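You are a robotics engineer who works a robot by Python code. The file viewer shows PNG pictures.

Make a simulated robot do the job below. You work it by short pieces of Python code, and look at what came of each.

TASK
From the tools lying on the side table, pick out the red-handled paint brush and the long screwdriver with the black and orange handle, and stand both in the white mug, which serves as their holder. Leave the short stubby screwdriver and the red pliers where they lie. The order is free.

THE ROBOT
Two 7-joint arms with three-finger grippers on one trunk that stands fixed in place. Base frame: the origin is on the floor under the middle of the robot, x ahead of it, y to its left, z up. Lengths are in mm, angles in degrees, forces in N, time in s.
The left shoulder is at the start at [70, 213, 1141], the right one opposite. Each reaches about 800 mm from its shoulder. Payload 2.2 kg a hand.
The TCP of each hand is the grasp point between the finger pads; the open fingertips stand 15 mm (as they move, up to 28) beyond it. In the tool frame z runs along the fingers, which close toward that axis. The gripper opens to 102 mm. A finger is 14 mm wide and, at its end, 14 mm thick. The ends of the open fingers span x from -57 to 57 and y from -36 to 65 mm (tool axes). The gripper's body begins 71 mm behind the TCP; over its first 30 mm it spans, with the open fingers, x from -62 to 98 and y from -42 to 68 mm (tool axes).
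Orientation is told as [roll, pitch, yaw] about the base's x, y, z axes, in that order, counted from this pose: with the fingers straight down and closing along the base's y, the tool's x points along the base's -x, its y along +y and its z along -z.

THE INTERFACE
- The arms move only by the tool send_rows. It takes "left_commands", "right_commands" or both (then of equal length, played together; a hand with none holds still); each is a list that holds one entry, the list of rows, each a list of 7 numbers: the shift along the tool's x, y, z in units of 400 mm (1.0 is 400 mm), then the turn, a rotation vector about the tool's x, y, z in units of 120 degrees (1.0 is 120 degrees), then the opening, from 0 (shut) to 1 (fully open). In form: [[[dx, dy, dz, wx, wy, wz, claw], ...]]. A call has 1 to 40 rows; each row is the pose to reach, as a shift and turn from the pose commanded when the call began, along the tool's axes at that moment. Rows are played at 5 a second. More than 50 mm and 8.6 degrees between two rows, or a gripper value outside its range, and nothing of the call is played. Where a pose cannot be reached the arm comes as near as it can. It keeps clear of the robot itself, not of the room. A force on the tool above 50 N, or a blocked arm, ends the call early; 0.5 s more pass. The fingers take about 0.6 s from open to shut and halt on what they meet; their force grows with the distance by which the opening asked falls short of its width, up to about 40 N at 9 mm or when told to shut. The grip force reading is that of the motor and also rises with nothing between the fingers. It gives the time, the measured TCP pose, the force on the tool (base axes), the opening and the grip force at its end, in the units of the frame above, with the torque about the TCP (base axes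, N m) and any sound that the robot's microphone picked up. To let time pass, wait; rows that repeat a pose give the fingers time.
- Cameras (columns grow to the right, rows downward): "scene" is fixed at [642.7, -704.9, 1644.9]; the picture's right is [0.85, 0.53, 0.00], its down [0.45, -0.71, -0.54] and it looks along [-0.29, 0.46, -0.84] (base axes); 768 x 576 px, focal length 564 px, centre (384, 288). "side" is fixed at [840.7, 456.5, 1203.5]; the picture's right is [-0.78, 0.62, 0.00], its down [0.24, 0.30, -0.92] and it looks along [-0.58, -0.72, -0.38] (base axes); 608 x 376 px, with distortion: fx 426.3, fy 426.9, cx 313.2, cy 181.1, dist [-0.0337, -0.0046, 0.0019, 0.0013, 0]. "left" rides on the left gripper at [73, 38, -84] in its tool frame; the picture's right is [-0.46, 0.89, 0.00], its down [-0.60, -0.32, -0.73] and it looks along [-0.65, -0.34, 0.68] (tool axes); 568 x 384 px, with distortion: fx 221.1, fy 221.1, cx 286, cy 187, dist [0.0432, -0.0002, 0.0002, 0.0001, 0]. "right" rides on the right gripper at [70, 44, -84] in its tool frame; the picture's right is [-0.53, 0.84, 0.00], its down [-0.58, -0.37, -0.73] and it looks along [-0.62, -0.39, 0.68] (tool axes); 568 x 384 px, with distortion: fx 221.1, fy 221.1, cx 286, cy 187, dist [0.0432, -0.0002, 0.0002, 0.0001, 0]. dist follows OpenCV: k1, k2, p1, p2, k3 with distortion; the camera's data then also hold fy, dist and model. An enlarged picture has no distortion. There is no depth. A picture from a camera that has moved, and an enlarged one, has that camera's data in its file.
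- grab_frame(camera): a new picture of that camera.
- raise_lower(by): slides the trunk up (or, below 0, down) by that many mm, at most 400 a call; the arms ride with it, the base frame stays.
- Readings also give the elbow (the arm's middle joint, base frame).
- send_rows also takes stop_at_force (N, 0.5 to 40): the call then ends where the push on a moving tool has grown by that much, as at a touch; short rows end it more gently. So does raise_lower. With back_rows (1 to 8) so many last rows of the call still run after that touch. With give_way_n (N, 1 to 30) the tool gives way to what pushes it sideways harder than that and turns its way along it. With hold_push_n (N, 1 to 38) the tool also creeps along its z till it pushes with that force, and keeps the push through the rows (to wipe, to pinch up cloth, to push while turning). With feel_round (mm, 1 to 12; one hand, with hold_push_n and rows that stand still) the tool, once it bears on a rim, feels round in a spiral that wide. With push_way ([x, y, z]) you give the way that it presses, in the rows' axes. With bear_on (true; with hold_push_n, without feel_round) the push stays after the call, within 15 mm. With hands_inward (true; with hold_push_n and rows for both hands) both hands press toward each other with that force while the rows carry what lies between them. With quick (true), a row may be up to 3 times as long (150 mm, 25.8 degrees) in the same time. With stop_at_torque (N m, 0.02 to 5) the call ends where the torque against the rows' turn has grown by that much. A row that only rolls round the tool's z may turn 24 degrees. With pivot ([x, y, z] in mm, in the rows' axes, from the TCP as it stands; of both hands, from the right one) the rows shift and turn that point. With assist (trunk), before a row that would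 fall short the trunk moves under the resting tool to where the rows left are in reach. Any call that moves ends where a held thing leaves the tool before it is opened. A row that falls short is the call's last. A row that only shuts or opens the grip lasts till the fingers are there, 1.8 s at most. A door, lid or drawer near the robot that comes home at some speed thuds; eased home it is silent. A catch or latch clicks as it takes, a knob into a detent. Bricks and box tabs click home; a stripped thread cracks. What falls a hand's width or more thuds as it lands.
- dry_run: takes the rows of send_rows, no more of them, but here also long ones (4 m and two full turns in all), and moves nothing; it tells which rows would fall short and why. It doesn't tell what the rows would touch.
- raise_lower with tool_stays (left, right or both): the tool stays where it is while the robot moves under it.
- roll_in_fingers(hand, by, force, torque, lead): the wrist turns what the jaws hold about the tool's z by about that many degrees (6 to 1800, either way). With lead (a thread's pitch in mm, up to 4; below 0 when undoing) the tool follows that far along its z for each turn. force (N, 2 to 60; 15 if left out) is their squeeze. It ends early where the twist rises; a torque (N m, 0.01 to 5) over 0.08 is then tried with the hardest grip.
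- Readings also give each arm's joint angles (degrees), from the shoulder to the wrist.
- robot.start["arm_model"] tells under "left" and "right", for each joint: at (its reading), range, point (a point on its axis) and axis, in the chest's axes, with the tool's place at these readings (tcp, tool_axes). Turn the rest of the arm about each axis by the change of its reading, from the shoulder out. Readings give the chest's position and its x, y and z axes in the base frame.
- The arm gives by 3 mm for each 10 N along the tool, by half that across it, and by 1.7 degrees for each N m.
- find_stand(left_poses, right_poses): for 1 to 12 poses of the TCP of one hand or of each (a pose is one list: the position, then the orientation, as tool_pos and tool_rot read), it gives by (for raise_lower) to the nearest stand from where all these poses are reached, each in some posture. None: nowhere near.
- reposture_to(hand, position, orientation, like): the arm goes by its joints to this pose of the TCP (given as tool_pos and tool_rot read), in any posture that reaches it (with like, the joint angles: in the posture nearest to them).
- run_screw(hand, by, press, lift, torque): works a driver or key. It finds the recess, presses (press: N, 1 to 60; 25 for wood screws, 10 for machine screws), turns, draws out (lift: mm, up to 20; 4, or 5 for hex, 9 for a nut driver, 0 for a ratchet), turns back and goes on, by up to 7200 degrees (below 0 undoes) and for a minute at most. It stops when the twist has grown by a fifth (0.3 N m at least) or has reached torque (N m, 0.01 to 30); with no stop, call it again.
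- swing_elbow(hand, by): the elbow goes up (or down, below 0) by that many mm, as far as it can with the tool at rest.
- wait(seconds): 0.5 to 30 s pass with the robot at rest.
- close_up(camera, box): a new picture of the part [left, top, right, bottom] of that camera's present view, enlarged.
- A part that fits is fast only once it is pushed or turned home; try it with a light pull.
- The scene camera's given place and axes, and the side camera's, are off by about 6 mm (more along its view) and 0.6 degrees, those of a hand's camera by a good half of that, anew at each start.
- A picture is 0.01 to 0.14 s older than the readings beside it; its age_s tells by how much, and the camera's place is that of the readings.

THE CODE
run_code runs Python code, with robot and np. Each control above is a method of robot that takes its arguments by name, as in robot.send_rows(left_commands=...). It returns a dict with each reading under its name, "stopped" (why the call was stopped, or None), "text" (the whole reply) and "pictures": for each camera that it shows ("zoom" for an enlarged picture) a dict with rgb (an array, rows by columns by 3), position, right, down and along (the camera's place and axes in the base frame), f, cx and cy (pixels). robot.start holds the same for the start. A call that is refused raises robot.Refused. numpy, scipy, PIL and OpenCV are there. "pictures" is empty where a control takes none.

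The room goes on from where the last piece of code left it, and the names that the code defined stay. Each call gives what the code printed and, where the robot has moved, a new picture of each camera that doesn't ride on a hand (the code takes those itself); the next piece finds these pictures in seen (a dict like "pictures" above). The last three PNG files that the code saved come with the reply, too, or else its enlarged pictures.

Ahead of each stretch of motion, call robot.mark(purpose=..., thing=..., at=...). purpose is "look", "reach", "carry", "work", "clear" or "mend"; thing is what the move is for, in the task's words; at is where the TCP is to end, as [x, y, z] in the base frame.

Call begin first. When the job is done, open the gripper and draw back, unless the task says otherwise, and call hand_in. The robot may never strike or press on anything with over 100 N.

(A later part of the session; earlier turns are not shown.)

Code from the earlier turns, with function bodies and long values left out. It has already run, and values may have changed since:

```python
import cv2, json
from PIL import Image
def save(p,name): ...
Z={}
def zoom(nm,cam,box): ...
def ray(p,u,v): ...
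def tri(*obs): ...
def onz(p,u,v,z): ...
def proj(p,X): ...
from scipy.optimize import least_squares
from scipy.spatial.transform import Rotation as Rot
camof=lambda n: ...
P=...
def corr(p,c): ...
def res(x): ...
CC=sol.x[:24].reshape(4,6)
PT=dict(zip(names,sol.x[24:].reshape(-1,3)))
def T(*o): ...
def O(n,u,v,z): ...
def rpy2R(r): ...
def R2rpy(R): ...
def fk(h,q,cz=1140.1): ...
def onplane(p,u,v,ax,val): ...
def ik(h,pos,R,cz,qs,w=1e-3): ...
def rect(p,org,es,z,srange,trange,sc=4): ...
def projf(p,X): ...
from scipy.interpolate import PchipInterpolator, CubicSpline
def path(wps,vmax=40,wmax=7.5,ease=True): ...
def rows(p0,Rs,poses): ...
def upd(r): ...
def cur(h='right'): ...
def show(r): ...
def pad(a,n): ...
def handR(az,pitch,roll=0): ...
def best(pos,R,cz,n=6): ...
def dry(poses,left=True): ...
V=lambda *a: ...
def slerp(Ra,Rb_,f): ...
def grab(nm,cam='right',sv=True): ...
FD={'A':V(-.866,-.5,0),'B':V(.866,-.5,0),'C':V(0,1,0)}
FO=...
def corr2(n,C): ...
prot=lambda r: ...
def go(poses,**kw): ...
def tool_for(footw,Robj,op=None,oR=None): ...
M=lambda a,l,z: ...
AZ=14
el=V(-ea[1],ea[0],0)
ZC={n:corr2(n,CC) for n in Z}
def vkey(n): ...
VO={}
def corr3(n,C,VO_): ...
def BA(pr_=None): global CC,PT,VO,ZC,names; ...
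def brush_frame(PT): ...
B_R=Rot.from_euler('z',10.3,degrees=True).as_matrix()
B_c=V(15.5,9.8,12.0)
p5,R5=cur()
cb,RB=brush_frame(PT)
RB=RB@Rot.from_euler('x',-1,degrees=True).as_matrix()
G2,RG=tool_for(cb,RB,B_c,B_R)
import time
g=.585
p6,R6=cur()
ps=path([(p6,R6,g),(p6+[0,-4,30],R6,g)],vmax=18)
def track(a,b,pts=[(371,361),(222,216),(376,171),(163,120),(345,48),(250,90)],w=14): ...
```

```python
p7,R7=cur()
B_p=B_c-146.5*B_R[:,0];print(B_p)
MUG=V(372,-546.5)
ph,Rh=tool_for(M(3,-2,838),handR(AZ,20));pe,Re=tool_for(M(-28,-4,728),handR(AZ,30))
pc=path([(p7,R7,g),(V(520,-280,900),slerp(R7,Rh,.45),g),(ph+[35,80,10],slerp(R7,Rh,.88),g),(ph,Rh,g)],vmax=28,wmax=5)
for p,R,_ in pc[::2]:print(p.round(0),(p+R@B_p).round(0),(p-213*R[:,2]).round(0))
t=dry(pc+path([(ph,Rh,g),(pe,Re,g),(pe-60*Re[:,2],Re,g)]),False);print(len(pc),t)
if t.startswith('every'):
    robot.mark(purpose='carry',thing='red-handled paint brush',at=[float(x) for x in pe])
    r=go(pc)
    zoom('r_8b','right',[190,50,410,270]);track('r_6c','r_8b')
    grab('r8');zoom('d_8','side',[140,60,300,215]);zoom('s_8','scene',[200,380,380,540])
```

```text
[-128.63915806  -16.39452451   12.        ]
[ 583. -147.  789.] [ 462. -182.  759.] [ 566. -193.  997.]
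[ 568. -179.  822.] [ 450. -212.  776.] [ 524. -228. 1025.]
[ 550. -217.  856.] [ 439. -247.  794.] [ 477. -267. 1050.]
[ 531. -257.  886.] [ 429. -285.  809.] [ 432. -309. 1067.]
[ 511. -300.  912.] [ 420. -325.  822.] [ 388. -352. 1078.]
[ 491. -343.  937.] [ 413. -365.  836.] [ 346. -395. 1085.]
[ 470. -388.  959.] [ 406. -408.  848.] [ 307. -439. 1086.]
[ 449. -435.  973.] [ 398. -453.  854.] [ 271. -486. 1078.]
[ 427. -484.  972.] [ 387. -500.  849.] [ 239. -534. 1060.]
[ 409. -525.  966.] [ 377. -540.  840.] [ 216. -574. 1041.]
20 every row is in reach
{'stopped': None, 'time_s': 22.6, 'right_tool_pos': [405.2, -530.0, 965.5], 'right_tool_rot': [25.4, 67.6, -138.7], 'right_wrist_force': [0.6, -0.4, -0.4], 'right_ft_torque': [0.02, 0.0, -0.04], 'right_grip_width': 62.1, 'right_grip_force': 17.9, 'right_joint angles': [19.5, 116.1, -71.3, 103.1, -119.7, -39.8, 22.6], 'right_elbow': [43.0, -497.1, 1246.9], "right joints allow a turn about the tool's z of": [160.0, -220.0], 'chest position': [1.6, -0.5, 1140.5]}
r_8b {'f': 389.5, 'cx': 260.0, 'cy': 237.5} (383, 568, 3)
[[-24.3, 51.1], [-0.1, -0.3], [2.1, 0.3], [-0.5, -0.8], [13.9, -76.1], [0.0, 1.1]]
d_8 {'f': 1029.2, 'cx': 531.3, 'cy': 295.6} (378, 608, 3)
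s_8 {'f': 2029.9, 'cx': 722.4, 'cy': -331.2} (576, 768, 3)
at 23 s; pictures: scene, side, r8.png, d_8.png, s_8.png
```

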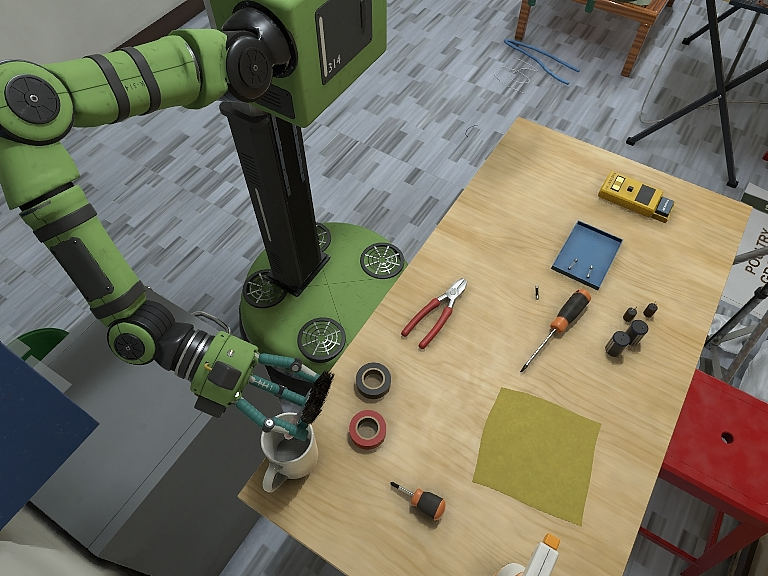

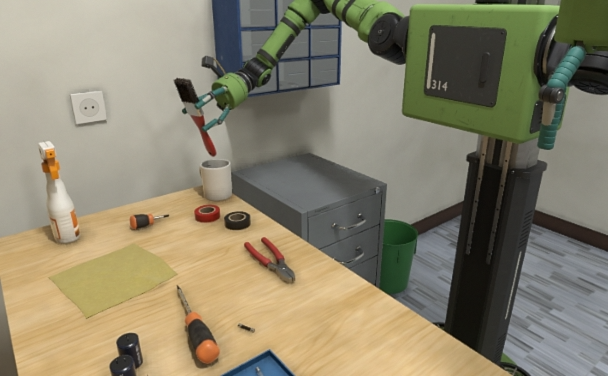

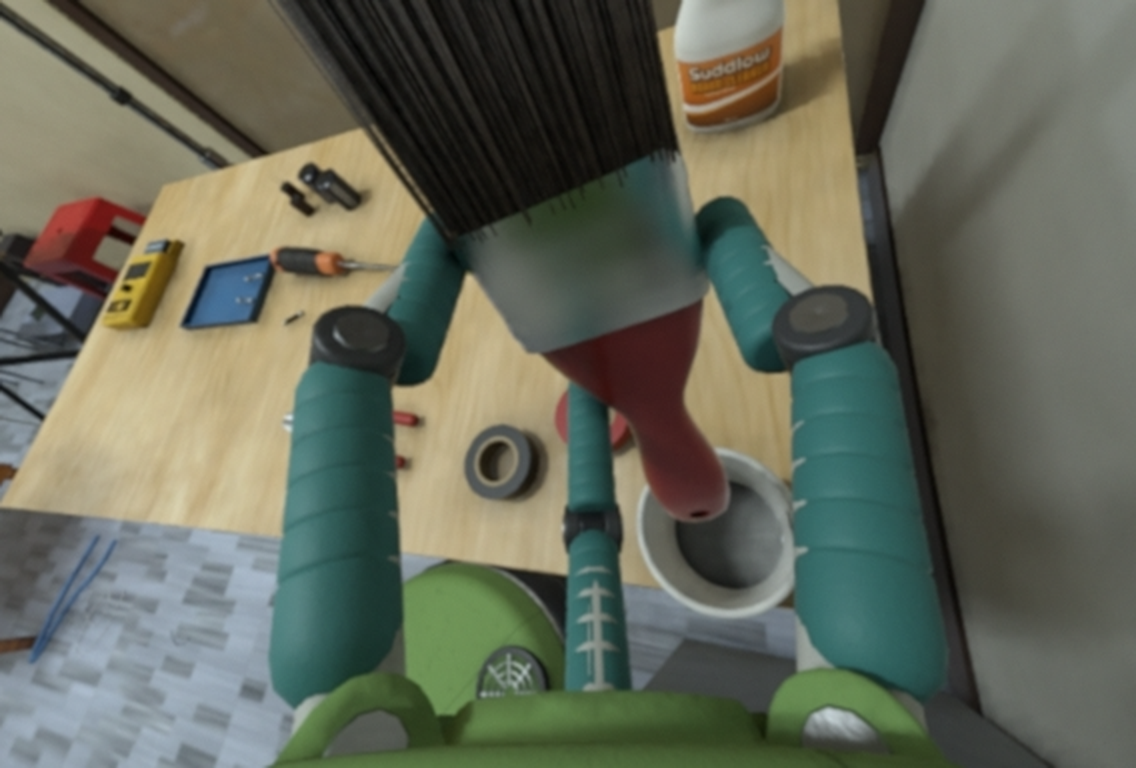

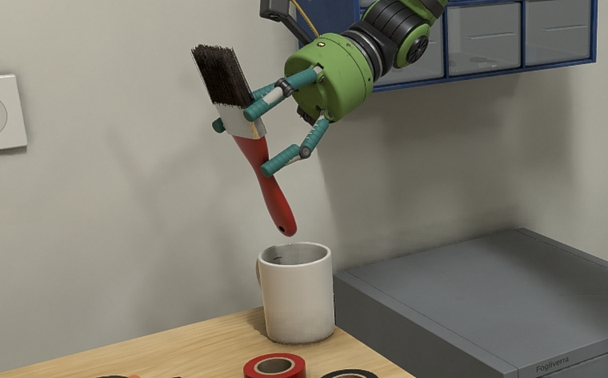

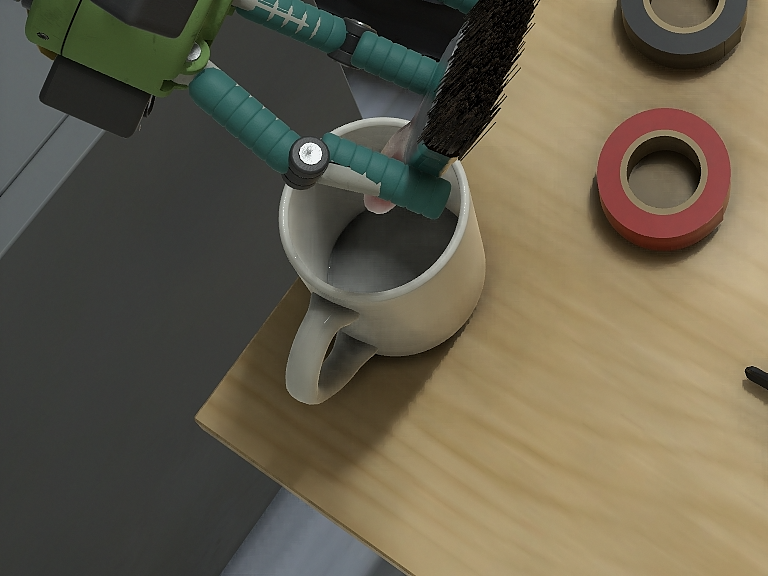

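```python
p8,R8=cur()
zoom('r_9','right',[290,210,430,320]);zoom('d_9','side',[165,85,265,175]);zoom('s_9','scene',[235,355,365,470])
```

```text
r_9 {'f': 780.8, 'cx': 27.3, 'cy': -79.6} (383, 568, 3)
d_9 {'f': 1773.1, 'cx': 715.1, 'cy': 402.9} (378, 608, 3)
s_9 {'f': 2824.2, 'cx': 804.7, 'cy': -335.6} (576, 768, 3)
at 23 s; pictures: r_9.png, d_9.png, s_9.png
```

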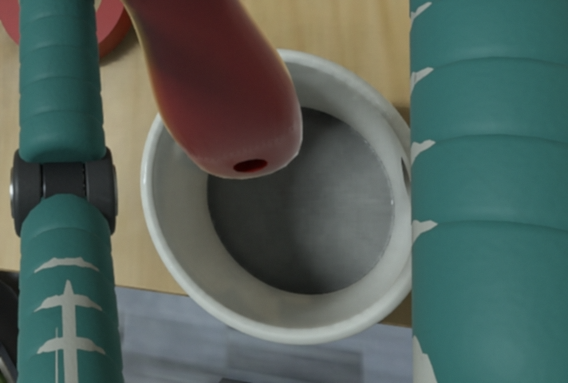

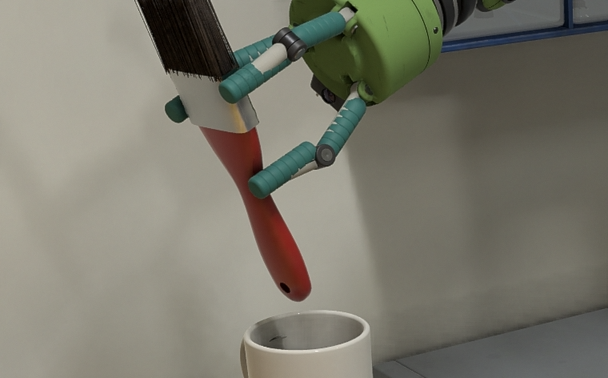

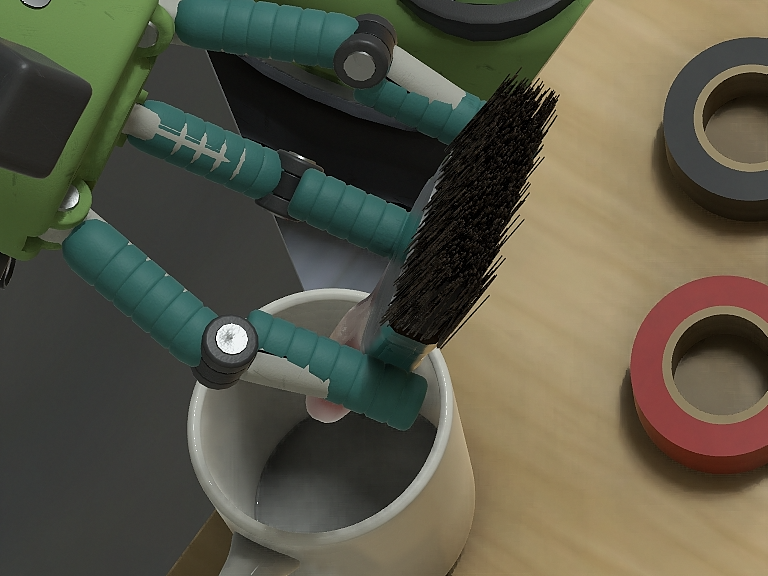

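```python
FO.append((p8,R8,38.1,1,[('d_9','A',257,187),('d_9','B',227,93),('d_9','C',173,112),('s_9','C',420,405)]))
P['mug'].append(('r_9',287,192));P['btape'].append(('r8',248.5,231));P['tray'].append(('r8',128.5,159.5))
P['mug'].pop()
BA(['mug','btape','rtape','corner'])
# circle fits: outer rim and inner floor
rimo=[('r_9',[(141,180),(157,250),(200,305),(260,336),(315,343),(370,326),(405,298),(290,50),(350,68),(400,112),(155,118)]),
      ('s_mug',[(220,245),(347,109),(475,220),(330,355),(260,150),(440,135),(430,312),(255,322)]),('d_mug',[(222,84),(349,76),(286,58)])]
flo=[('r_9',[(208,195),(222,243),(260,281),(310,294),(360,278),(392,225),(385,170),(350,125),(310,108)]),('s_mug',[(390,214),(287,305),(320,245),(455,237)])]
def circ(obs,x0):
    f=least_squares(lambda c:[np.linalg.norm((lambda o,d:o+d*(c[2]-o[2])/d[2])(*ray(ZC[n],u,v))[:2]-c[:2])-c[3] for n,L in obs for u,v in L],x0);return f.x.round(1),np.abs(f.fun).max().round(1)
print(circ(rimo,[372,-546,812,39.5]),circ(flo,[372,-546,726,34]))
HW=PchipInterpolator([0,2,6,14,30,48,68,86,98,108,118,128,129,166,167,225],[1,6,10,13.5,15,14.2,11.5,10,12.5,17,21,23.5,24.5,24.5,25,26])
HT=PchipInterpolator([0,2,6,14,30,86,128,166,225],[1,3.5,5.5,7,7.3,6.5,7,7.5,7])
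def brush_pts(ss):
    th=np.linspace(0,2*np.pi,24,endpoint=False)
    return np.array([[s,HW(s)*np.cos(t),HT(s)*np.sin(t)] for s in ss for t in th])
def overlay(n,sets):
    im=np.ascontiguousarray(Z[n]['rgb']).copy()
    for X,c in sets:
        for u,v in projf(ZC[n],X):
            if 0<=u<im.shape[1]-1 and 0<=v<im.shape[0]-1: im[int(round(v)),int(round(u))]=c
    Image.fromarray(im).resize((int(im.shape[1]*1.5),int(im.shape[0]*1.5)),Image.LANCZOS).save('o_'+n+'.png')
Xb=p8+(B_p+brush_pts([0,2,6,14,30,48,68,86,108,128,166,225])@B_R.T)@R8.T
for n in('r_9','d_9','s_9'):overlay(n,[(Xb,(0,255,0))])
```

```text
[[-1.22 -2.81  1.48  0.57  0.16 -0.05]
 [-6.21 -3.54 -4.63 -0.13  0.3   0.21]
 [ 0.91  0.05 -2.74 -0.04  0.03 -0.01]
 [-3.5   0.44  8.47 -0.06 -0.31  0.22]] [-0.3  0.1 -1.   0.1  1.2 -1.3 -0.   0.   0.5  0.6  0.3 -0.6 -0.7 -1.3
  0.3 -0.8 -0.3  0.  -0.4 -0.2] 5.417480769755515 0.991243382498518
[([221, -328, 1163], array([ 0.9,  0.5,  1.7,  0.1, -0.1, -0.1])), ([335, 67, 906], array([ 0.6,  0.4, -0.6, -0. , -0. ,  0.1])), ([336, 66, 831], array([-0.2,  0.2,  0.4, -0. ,  0. , -0.1])), ([362, -575, 1065], array([ 0.4,  0.1,  1. ,  0.4, -0.1,  0.2])), ([417, 7, 1184], array([-0. ,  0.5,  0.3, -0. , -0. ,  0. ])), ([458, -298, 1079], array([ 0.5,  2.2, -1.1,  0. , -0. , -0.1])), ([664, -178, 896], array([-1.7,  2.2,  0.7, -0.1,  0.1,  0.1]))]
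mug [ 372.  -547.3  813.4]
btape [ 410.9 -368.9  738.8]
rtape [ 450.5 -448.7  739.2]
corner [ 332.7 -645.   718.3]
(array([ 373.1, -546.8,  815.4,   39.5]), np.float64(1.8)) (array([ 373.9, -546.8,  732.4,   33.4]), np.float64(0.7))
at 23 s; pictures: o_r_9.png, o_d_9.png, o_s_9.png
```

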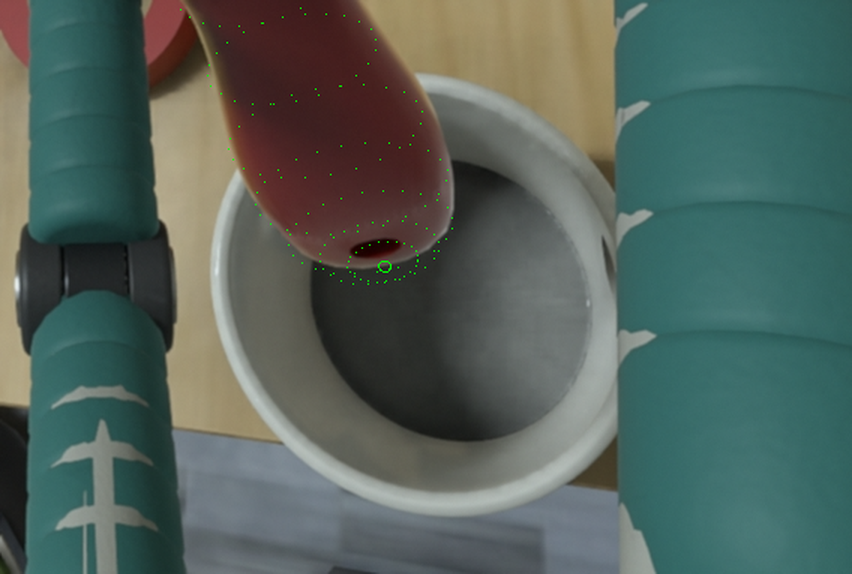

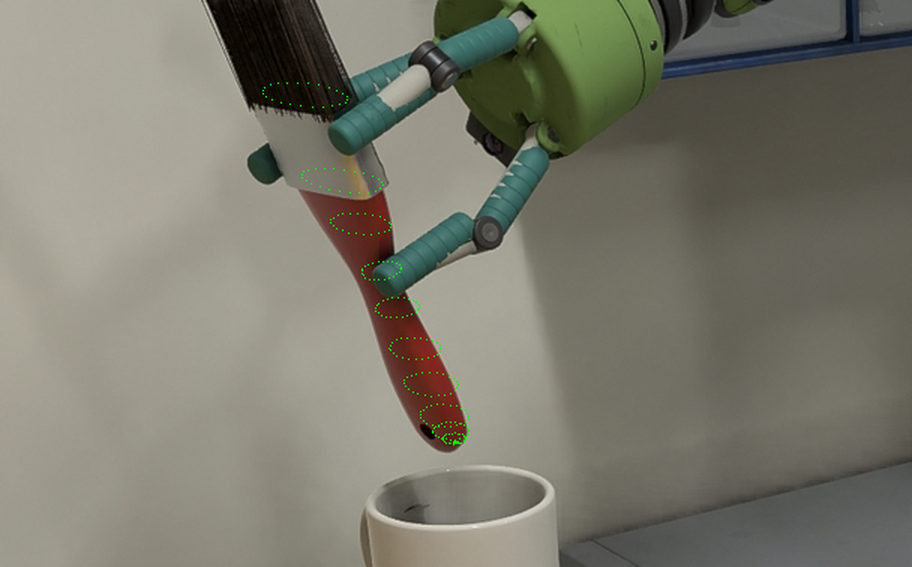

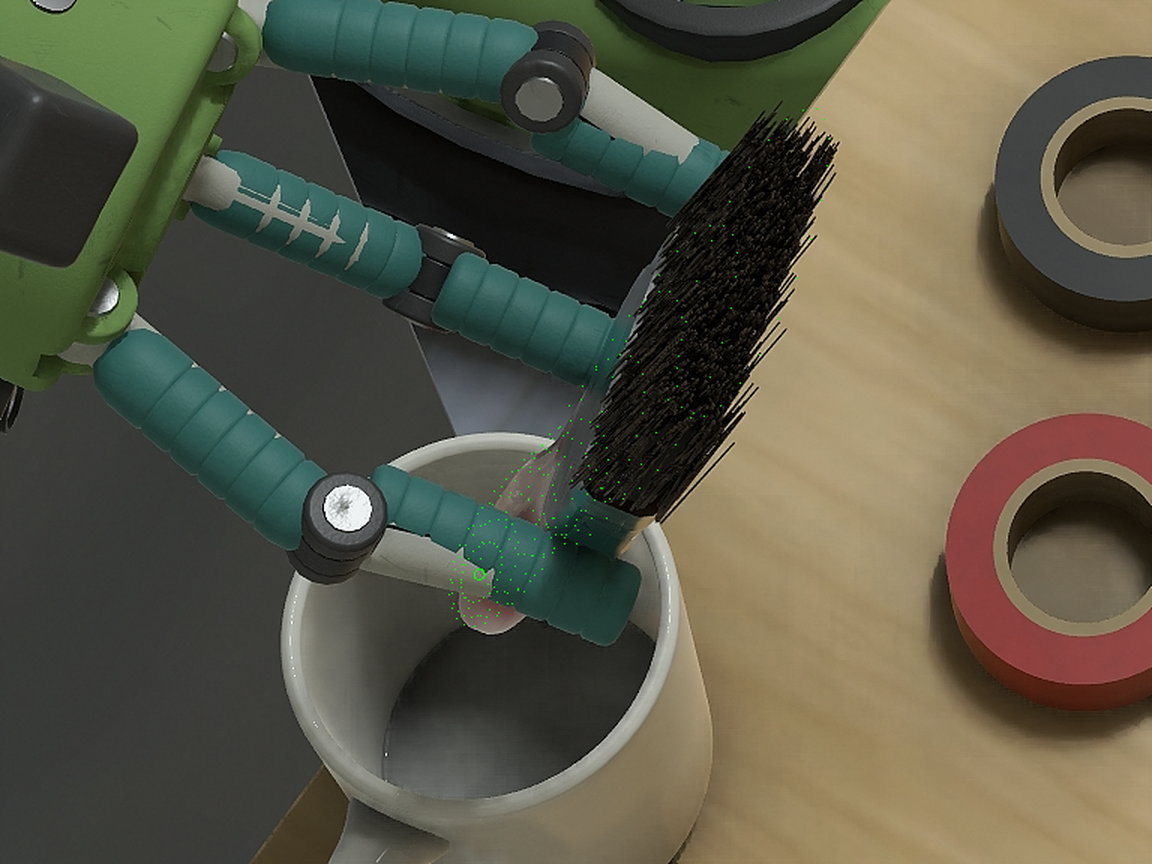

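```python
from scipy.optimize import minimize
B_p=V(-131,-17,15);x=V(14,9.5,12.5)-B_p;x/=np.linalg.norm(x);y=np.cross([0,0,1],x);y/=np.linalg.norm(y);B_R=np.stack([x,y,np.cross(x,y)],1)
MUG=V(372.7,-547);FLOOR=729.
def wall_d(X):
    rr=np.linalg.norm(X[:,:2]-MUG,axis=1);zz=X[:,2]
    return np.hypot(rr-(36.5+(np.clip(zz,724,812)-724)/88),np.maximum(zz-812,0))-2.1
def finger_sph(rad,keys='ABC'):
    out=[]
    for k in keys:
        pz=prot(rad)-.5
        out+=[np.r_[FD[k]*rad+[0,0,z],7] for z in np.linspace(pz-5,pz-40,8)]
        kn=FD[k]*(rad+6)+[0,0,pz-46];bs=FD[k]*28+[0,0,-78]
        out+=[np.r_[kn,11]]+[np.r_[kn+(bs-kn)*f,8] for f in np.linspace(.15,1,8)]
    return np.array(out)
BP=brush_pts([0,1,2,4,6,10,14,22,30,48,68,80,86,90,94,98,102,106,110,118])
def bpose(x): # foot a,l ; lean fwd, lean side
    Ro=handR(AZ,x[2],x[3]);zmin=(BP@Ro.T)[:,2].min();return M(x[0],x[1],FLOOR-zmin),Ro
def clr(x,rads=(38,45)):
    f,Ro=bpose(x);p,R=tool_for(f,Ro);d=wall_d(f+BP@Ro.T);lo=BP[:,0]<50
    return d[lo].min(),d[~lo].min(),min((wall_d(p+s[:,:3]@R.T)-s[:,3]).min() for s in map(finger_sph,rads))
for l0 in (-6,0,6,12):
  for side in (0,4,8,12,16):
    s=minimize(lambda v:-v[1],[-25,22],constraints=[{'type':'ineq','fun':lambda v:np.array(clr([v[0],l0,v[1],side]))-[1.5,1,3.5]}],method='SLSQP')
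    x=[s.x[0],l0,s.x[1],side];f,Ro=bpose(x);print(np.round(x,1),np.round(clr(x),1),(f+125*Ro[:,0])[2].round(1),'mid l',((f+52*Ro[:,0]-M(0,0,0))@el).round(1))
```

```text
[ 194.7   -6.  -112.2    0. ] [108.6  44.1   3.5] 732.7 mid l -6.0
[-29.5  -6.   29.4   4. ] [1.5 3.  3.5] 838.2 mid l -9.6
[-28.7  -6.   26.5   8. ] [1.5 1.  5. ] 840.2 mid l -13.2
[-3.42524705e+31 -6.00000000e+00  2.36809871e+31  1.20000000e+01] [3.42524705e+31 3.42524705e+31 3.42524705e+31] 767.9 mid l 690444000866175.4
[-2.7 -6.  14.1 16. ] [ 1.2 -1.9  3.5] 845.9 mid l -20.3
[-14.4   0.   20.4   0. ] [17.1 11.3 -1.6] 846.5 mid l -0.0
[ 202.4    0.  -110.1    4. ] [115.8  50.4   3.5] 733.0 mid l -3.6
[-30.8   0.   30.2   8. ] [1.5 1.5 3.5] 836.5 mid l -7.2
[-30.3   0.   26.1  12. ] [1.5 1.  4.1] 839.3 mid l -10.8
[-2.20353047e+29  0.00000000e+00  1.30109718e+29  1.60000000e+01] [2.20353047e+29 2.20353047e+29 2.20353047e+29] 805.0 mid l -1227279648289.5
[ 489.5    6.  -361.3    0. ] [442.1 441.3 349.5] 854.0 mid l 6.0
[-18.3   6.   22.    4. ] [11.1 12.1 -0.6] 845.0 mid l 2.4
[-13.5   6.   19.4   8. ] [14.8  9.2  3. ] 846.1 mid l -1.2
[-30.4   6.   29.9  12. ] [1.5 1.  3.7] 835.5 mid l -4.8
[-27.6   6.   23.7  16. ] [3.7 1.  3.5] 839.6 mid l -8.3
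[8.84715693e+30 1.20000000e+01 1.25731870e+31 0.00000000e+00] [8.84715693e+30 8.84715693e+30 8.84715693e+30] 730.4 mid l 149252806058945.8
[ 160.8   12.  -133.9    4. ] [82.4 32.6  4.5] 729.2 mid l 8.4
[213.4  12.  -98.6   8. ] [126.   56.8   3.5] 734.7 mid l 4.8
[-14.4  12.   19.8  12. ] [10.1  8.5  3.4] 844.4 mid l 1.2
[-28.1  12.   27.6  16. ] [1.5 1.  5.1] 836.1 mid l -2.3
at 23 s; pictures: none, as the robot has not moved
```

```python
xe=[-29,0,28.5,7.5];fe,Roe=bpose(xe);print(clr(xe))
pe,Re=tool_for(fe,Roe)
pm,Rm=tool_for(M(-14,0,785),handR(AZ,25,4))
ps=path([(p8,R8,g),(pm,Rm,g),(pe+[0,0,9],Re,g)],vmax=16,wmax=4)
fs=finger_sph(38)
mins=[(wall_d(p+(B_p+BP@B_R.T)@R.T).min().round(1),(wall_d(p+fs[:,:3]@R.T)-fs[:,3]).min().round(1)) for p,R,_ in ps];print(np.array(mins).T)
t=dry(ps+[(pe-[0,0,8],Re,g)],False);print(t)
if t.startswith('every') and np.min(mins)>2:
    robot.mark(purpose='carry',thing='red-handled paint brush',at=[float(x) for x in pe])
    r=go(ps)
    if np.linalg.norm(r['right_wrist_force'])<2.5:
        r=go([(pe+[0,0,z],Re,g) for z in np.arange(7,-7.1,-2)],stop_at_force=2.0)
    zoom('r_10','right',[220,150,430,340]);zoom('d_10','side',[160,110,270,210]);zoom('s_10','scene',[225,385,365,505])
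```

```text
(np.float64(3.1488191781854424), np.float64(3.353717626652385), np.float64(3.971205165666076))
[[32.2 27.4 22.9 19.5 16.4 12.1  7.6  4.7  3.3]
 [98.5 86.7 72.1 57.6 43.3 29.4 16.4  9.3  6.9]]
every row is in reach
{'stopped': None, 'time_s': 24.9, 'right_tool_pos': [398.4, -553.4, 859.4], 'right_tool_rot': [5.8, 60.7, -159.6], 'right_wrist_force': [0.2, 0.7, -0.7], 'right_ft_torque': [0.0, 0.03, 0.0], 'right_grip_width': 62.1, 'right_grip_force': 18.1, 'right_joint angles': [10.4, 103.5, -68.4, 90.4, -125.3, -36.6, 30.2], 'right_elbow': [75.4, -513.5, 1186.5], "right joints allow a turn about the tool's z of": [150.0, -230.0], 'chest position': [1.6, -0.6, 1140.5]}
{'stopped': "stopped in row 8 (right hand): the force on the tool changed by as much as was asked; the commanded pose now lies on the row's line, as far along as the tool got", 'time_s': 27.3, 'right_tool_pos': [396.2, -552.6, 847.6], 'right_tool_rot': [4.5, 60.5, -160.5], 'right_wrist_force': [-0.8, 0.5, 0.0], 'right_ft_torque': [0.03, 0.01, 0.02], 'right_grip_width': 62.1, 'right_grip_force': 17.9, 'right_joint angles': [9.9, 101.9, -68.8, 89.4, -125.2, -36.9, 29.7], 'right_elbow': [74.6, -513.8, 1176.4], "right joints allow a turn about the tool's z of": [150.0, -210.0], 'chest position': [1.4, -0.3, 1140.4]}
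r_10 {'f': 453.5, 'cx': 206.3, 'cy': 75.6} (383, 568, 3)
d_10 {'f': 1601.8, 'cx': 675.0, 'cy': 269.1} (378, 608, 3)
s_10 {'f': 2706.5, 'cx': 811.2, 'cy': -465.6} (576, 768, 3)
at 27 s; pictures: scene, side, r_10.png, d_10.png, s_10.png
```

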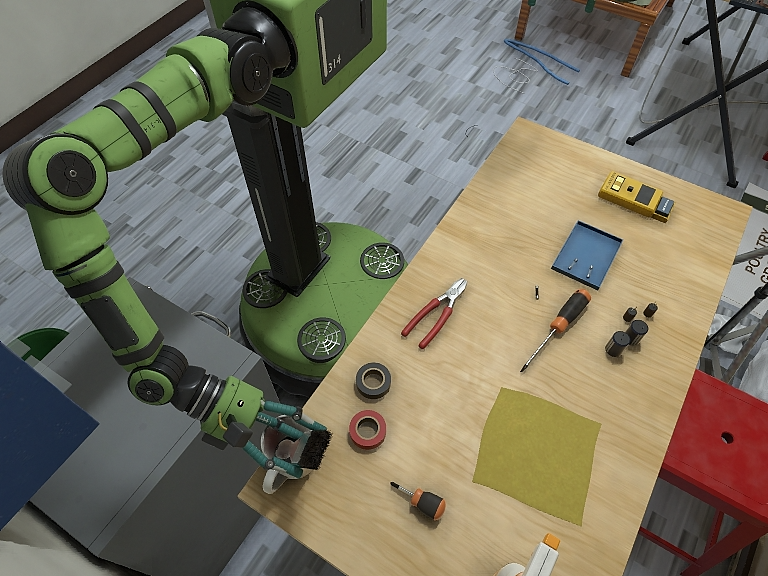

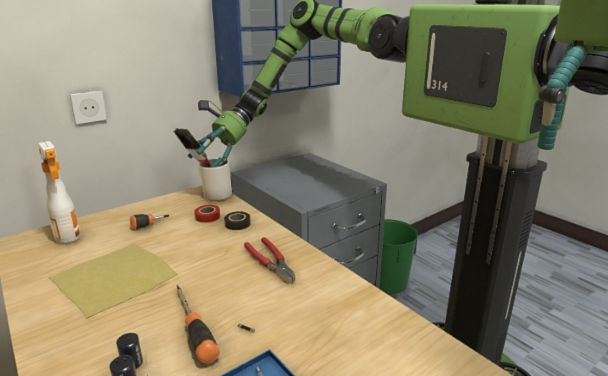

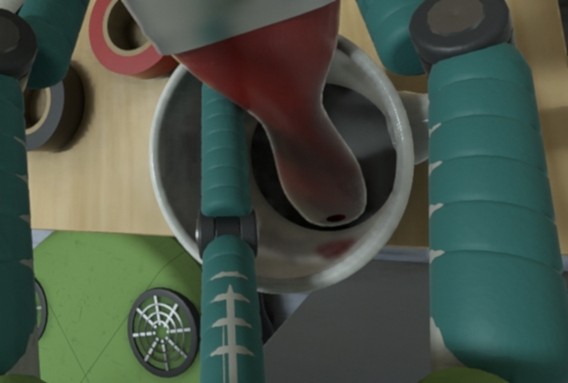

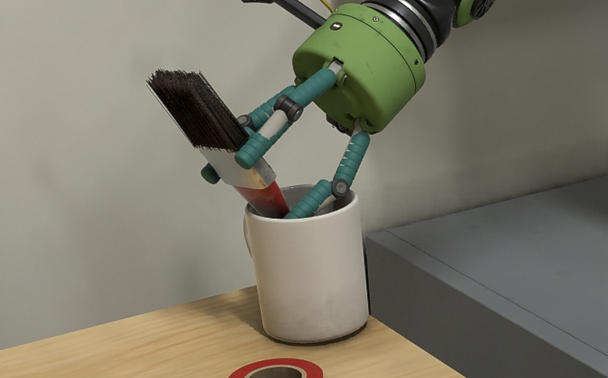

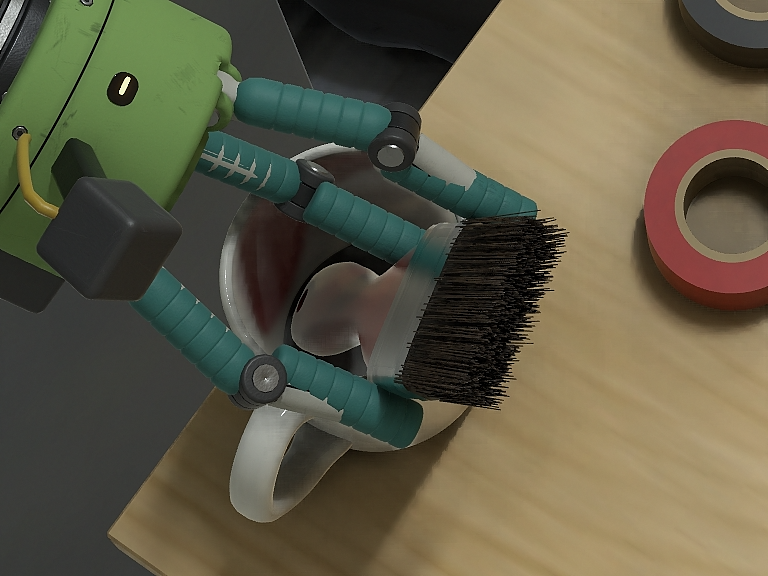

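```python
p10,R10=cur();print(pe,p10,p10+R10@B_p-np.r_[MUG,0])
zoom('s_mug2','scene',[225,390,365,510]);zoom('d_mug2','side',[170,145,270,235])
ZC={n:corr3(n,CC,VO) for n in Z}
def cmp(a,b,out):
    A=cv2.cvtColor(Z[a]['rgb'],cv2.COLOR_RGB2GRAY);im=Z[b]['rgb'].copy();im[cv2.Canny(cv2.GaussianBlur(A,(0,0),1),25,60)>0]=(0,255,0)
    Image.fromarray(im).resize((int(im.shape[1]*1.5),int(im.shape[0]*1.5)),Image.LANCZOS).save(out)
cmp('s_mug','s_mug2','c1.png');cmp('d_mug','d_mug2','c2.png')
for rad in(38,43,46):
    fs=finger_sph(rad);print(rad,(wall_d(p10+fs[:,:3]@R10.T)-fs[:,3]).min())
X=p10+(B_p+BP@B_R.T)@R10.T;d=wall_d(X);hi=BP[:,0]>50;print(d[~hi].min(),d[hi].min(),X[hi][d[hi].argmin()]-np.r_[MUG,0],X[:,2].min())
```

```text
[ 397.29159894 -551.66957858  851.51117798] [ 396.2 -552.6  847.6] [-29.20894184  -7.53487992 725.56302327]
s_mug2 {'f': 2706.5, 'cx': 811.2, 'cy': -489.6} (576, 768, 3)
d_mug2 {'f': 1783.2, 'cx': 695.5, 'cy': 151.9} (378, 608, 3)
38 5.2770956402219
43 4.053672199851343
46 0.7854769767511787
1.9181167732113535 1.1198275067883832 [ 28.14048733 -22.00557756 814.68506002] 725.07238945818
at 27 s; pictures: d_mug2.png, c1.png, c2.png
```

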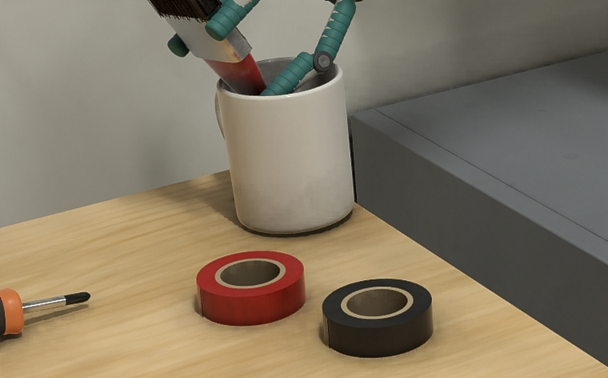

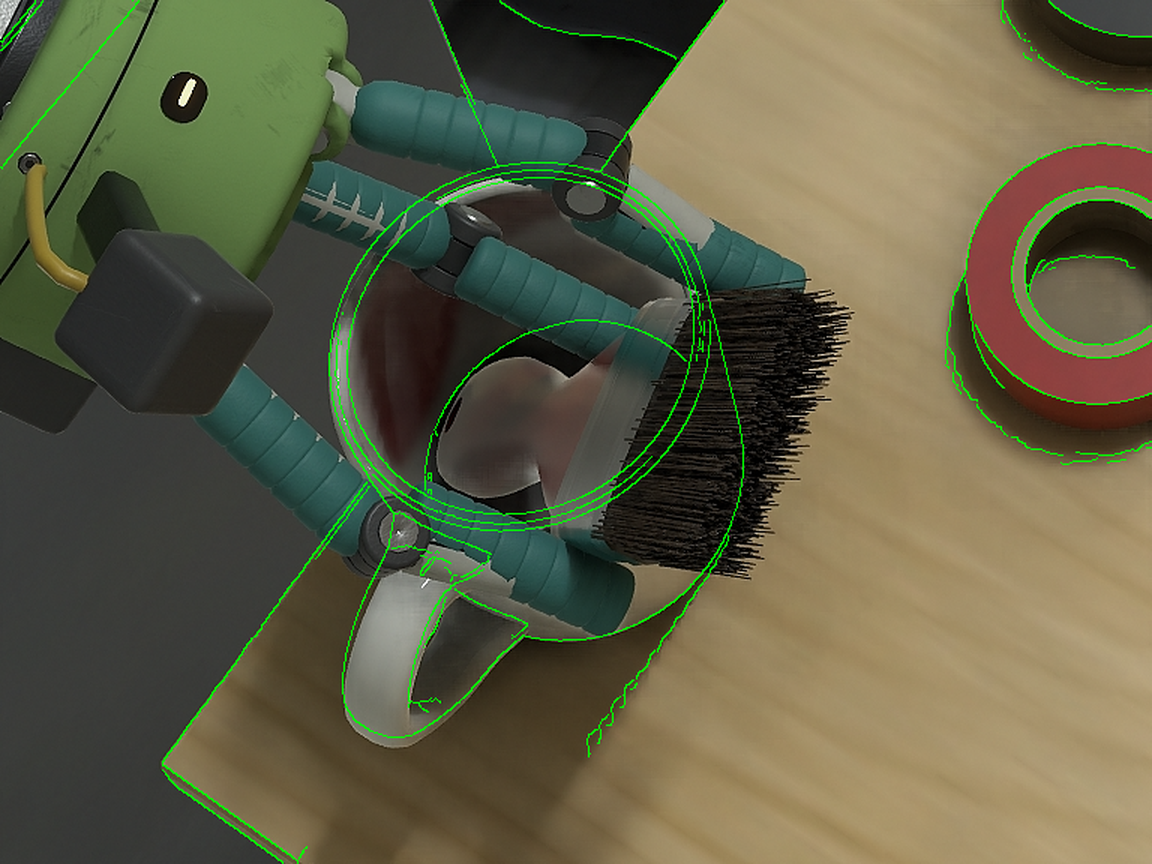

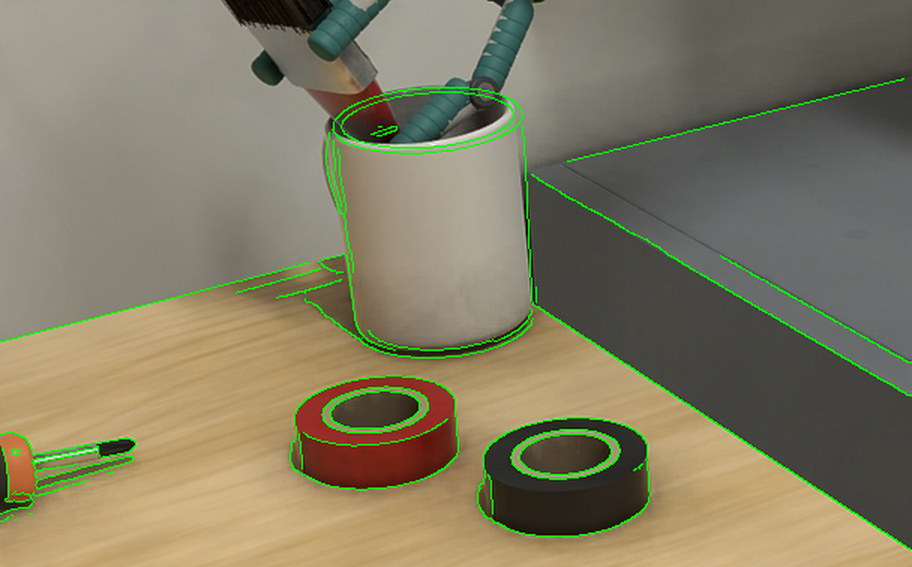

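```python
ft=p10+R10@B_p;dirn=V(np.cos(np.radians(125)),np.sin(np.radians(125)),0)
Rx=Rot.from_rotvec(np.cross([0,0,1],dirn)*np.radians(2.3)).as_matrix()
pq=ft+Rx@(p10-ft)+[0,0,.5];Rq=Rx@R10;print(pq)
for rad in(38,42,44):
    fs=finger_sph(rad);print(rad,[(wall_d(pq-b*Rq[:,2]+[0,0,b*.2]+fs[:,:3]@Rq.T)-fs[:,3]).min().round(1) for b in(0,5,10,20,30,45,60)])
r=go([((p10+pq)/2,slerp(R10,Rq,.5),g),(pq,Rq,g),(pq,Rq,.69)])
zoom('r_11','right',[220,150,430,340]);zoom('s_mug2','scene',[225,390,365,510]);zoom('d_mug2','side',[170,145,270,235])
cmp('s_mug','s_mug2','c1.png');cmp('d_mug','d_mug2','c2.png');save(Z['r_11'],'r_11.png')
```

```text
[ 393.37763609 -548.56924661  849.15136781]
38 [np.float64(5.3), np.float64(6.6), np.float64(7.6), np.float64(12.7), np.float64(20.5), np.float64(23.2), np.float64(29.2)]
42 [np.float64(2.7), np.float64(2.6), np.float64(4.0), np.float64(10.4), np.float64(16.8), np.float64(19.4), np.float64(26.4)]
44 [np.float64(0.5), np.float64(0.6), np.float64(2.4), np.float64(9.5), np.float64(14.8), np.float64(17.5), np.float64(25.2)]
{'stopped': None, 'time_s': 28.2, 'right_tool_pos': [393.9, -549.2, 848.8], 'right_tool_rot': [8.5, 60.9, -157.2], 'right_wrist_force': [-0.7, 0.2, -0.4], 'right_ft_torque': [0.04, 0.01, -0.03], 'right_grip_width': 68.4, 'right_grip_force': 0.0, 'right_joint angles': [11.2, 102.5, -70.5, 91.5, -121.5, -36.5, 24.3], 'right_elbow': [74.3, -513.9, 1179.2], "right joints allow a turn about the tool's z of": [150.0, -220.0], 'chest position': [1.5, -0.3, 1140.5]}
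r_11 {'f': 453.5, 'cx': 206.3, 'cy': 75.6} (383, 568, 3)
s_mug2 {'f': 2706.5, 'cx': 811.2, 'cy': -489.6} (576, 768, 3)
d_mug2 {'f': 1783.2, 'cx': 695.5, 'cy': 151.9} (378, 608, 3)
at 28 s; pictures: scene, side, c1.png, c2.png, r_11.png
```

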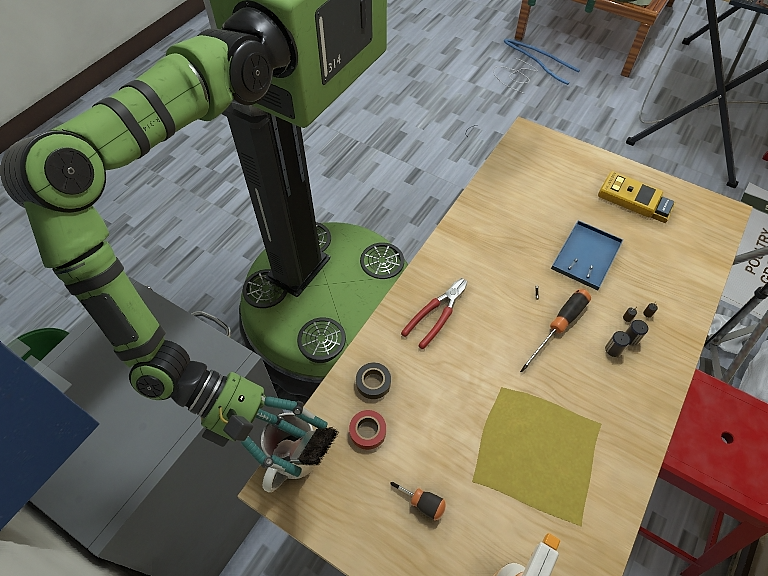

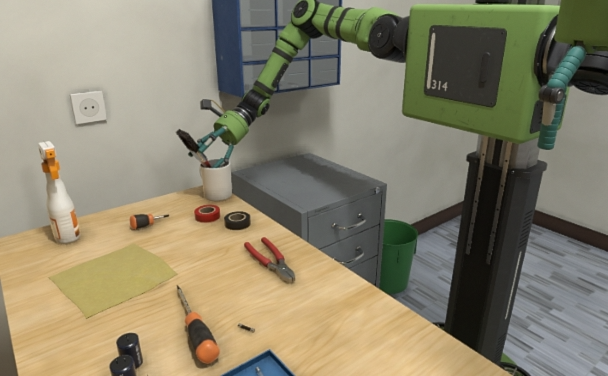

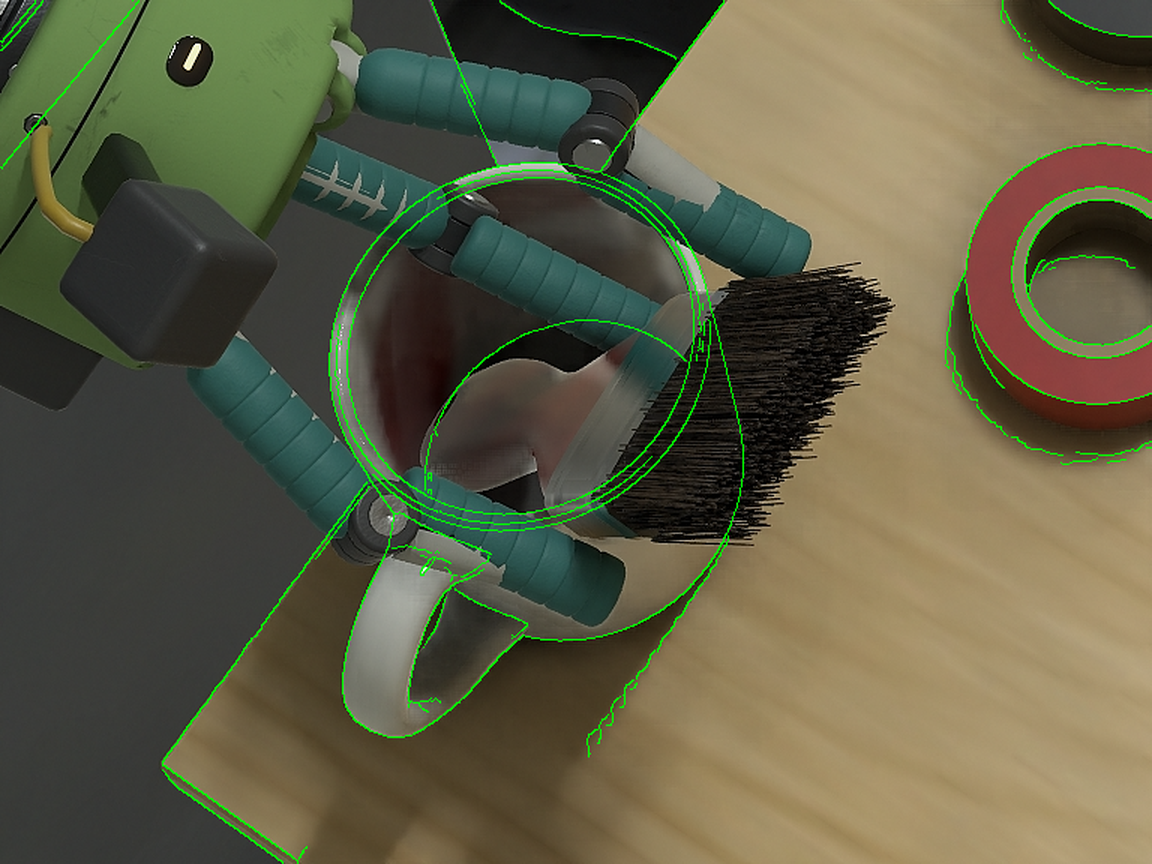

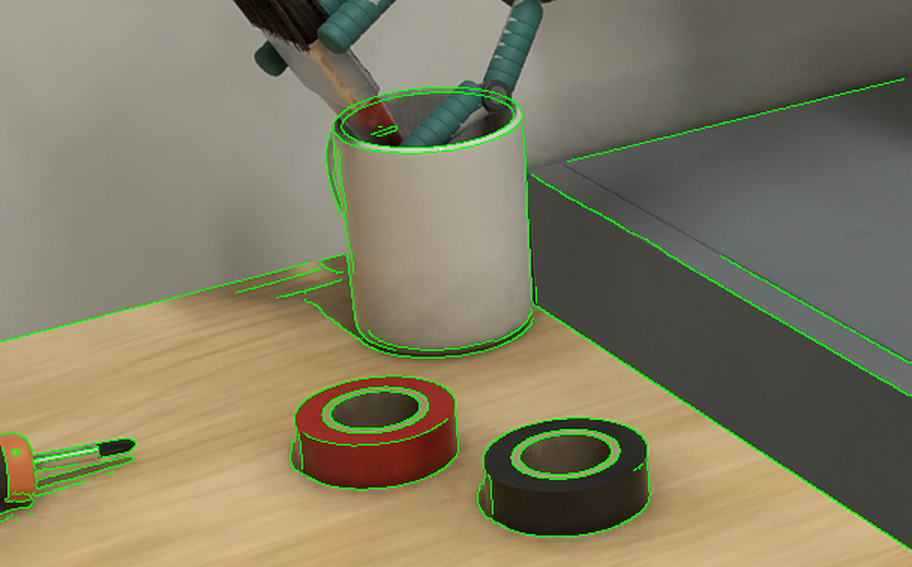

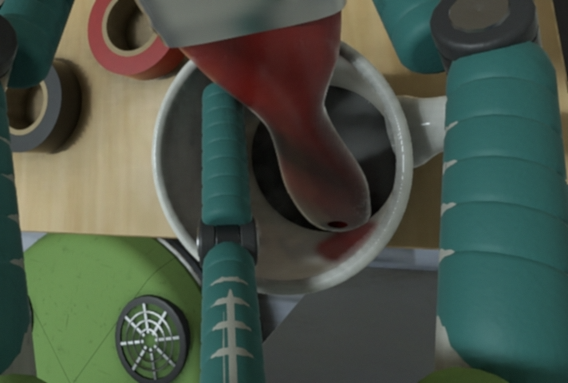

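```python
zoom('s_12','scene',[505,275,615,385]);zoom('d_12','side',[145,275,265,372])
ZC={n:corr3(n,CC,VO) for n in Z}
```

```text
s_12 {'f': 2952.6, 'cx': -537.6, 'cy': 68.1} (576, 768, 3)
d_12 {'f': 1629.7, 'cx': 722.1, 'cy': -359.0} (378, 608, 3)
at 28 s; pictures: s_12.png, d_12.png
```

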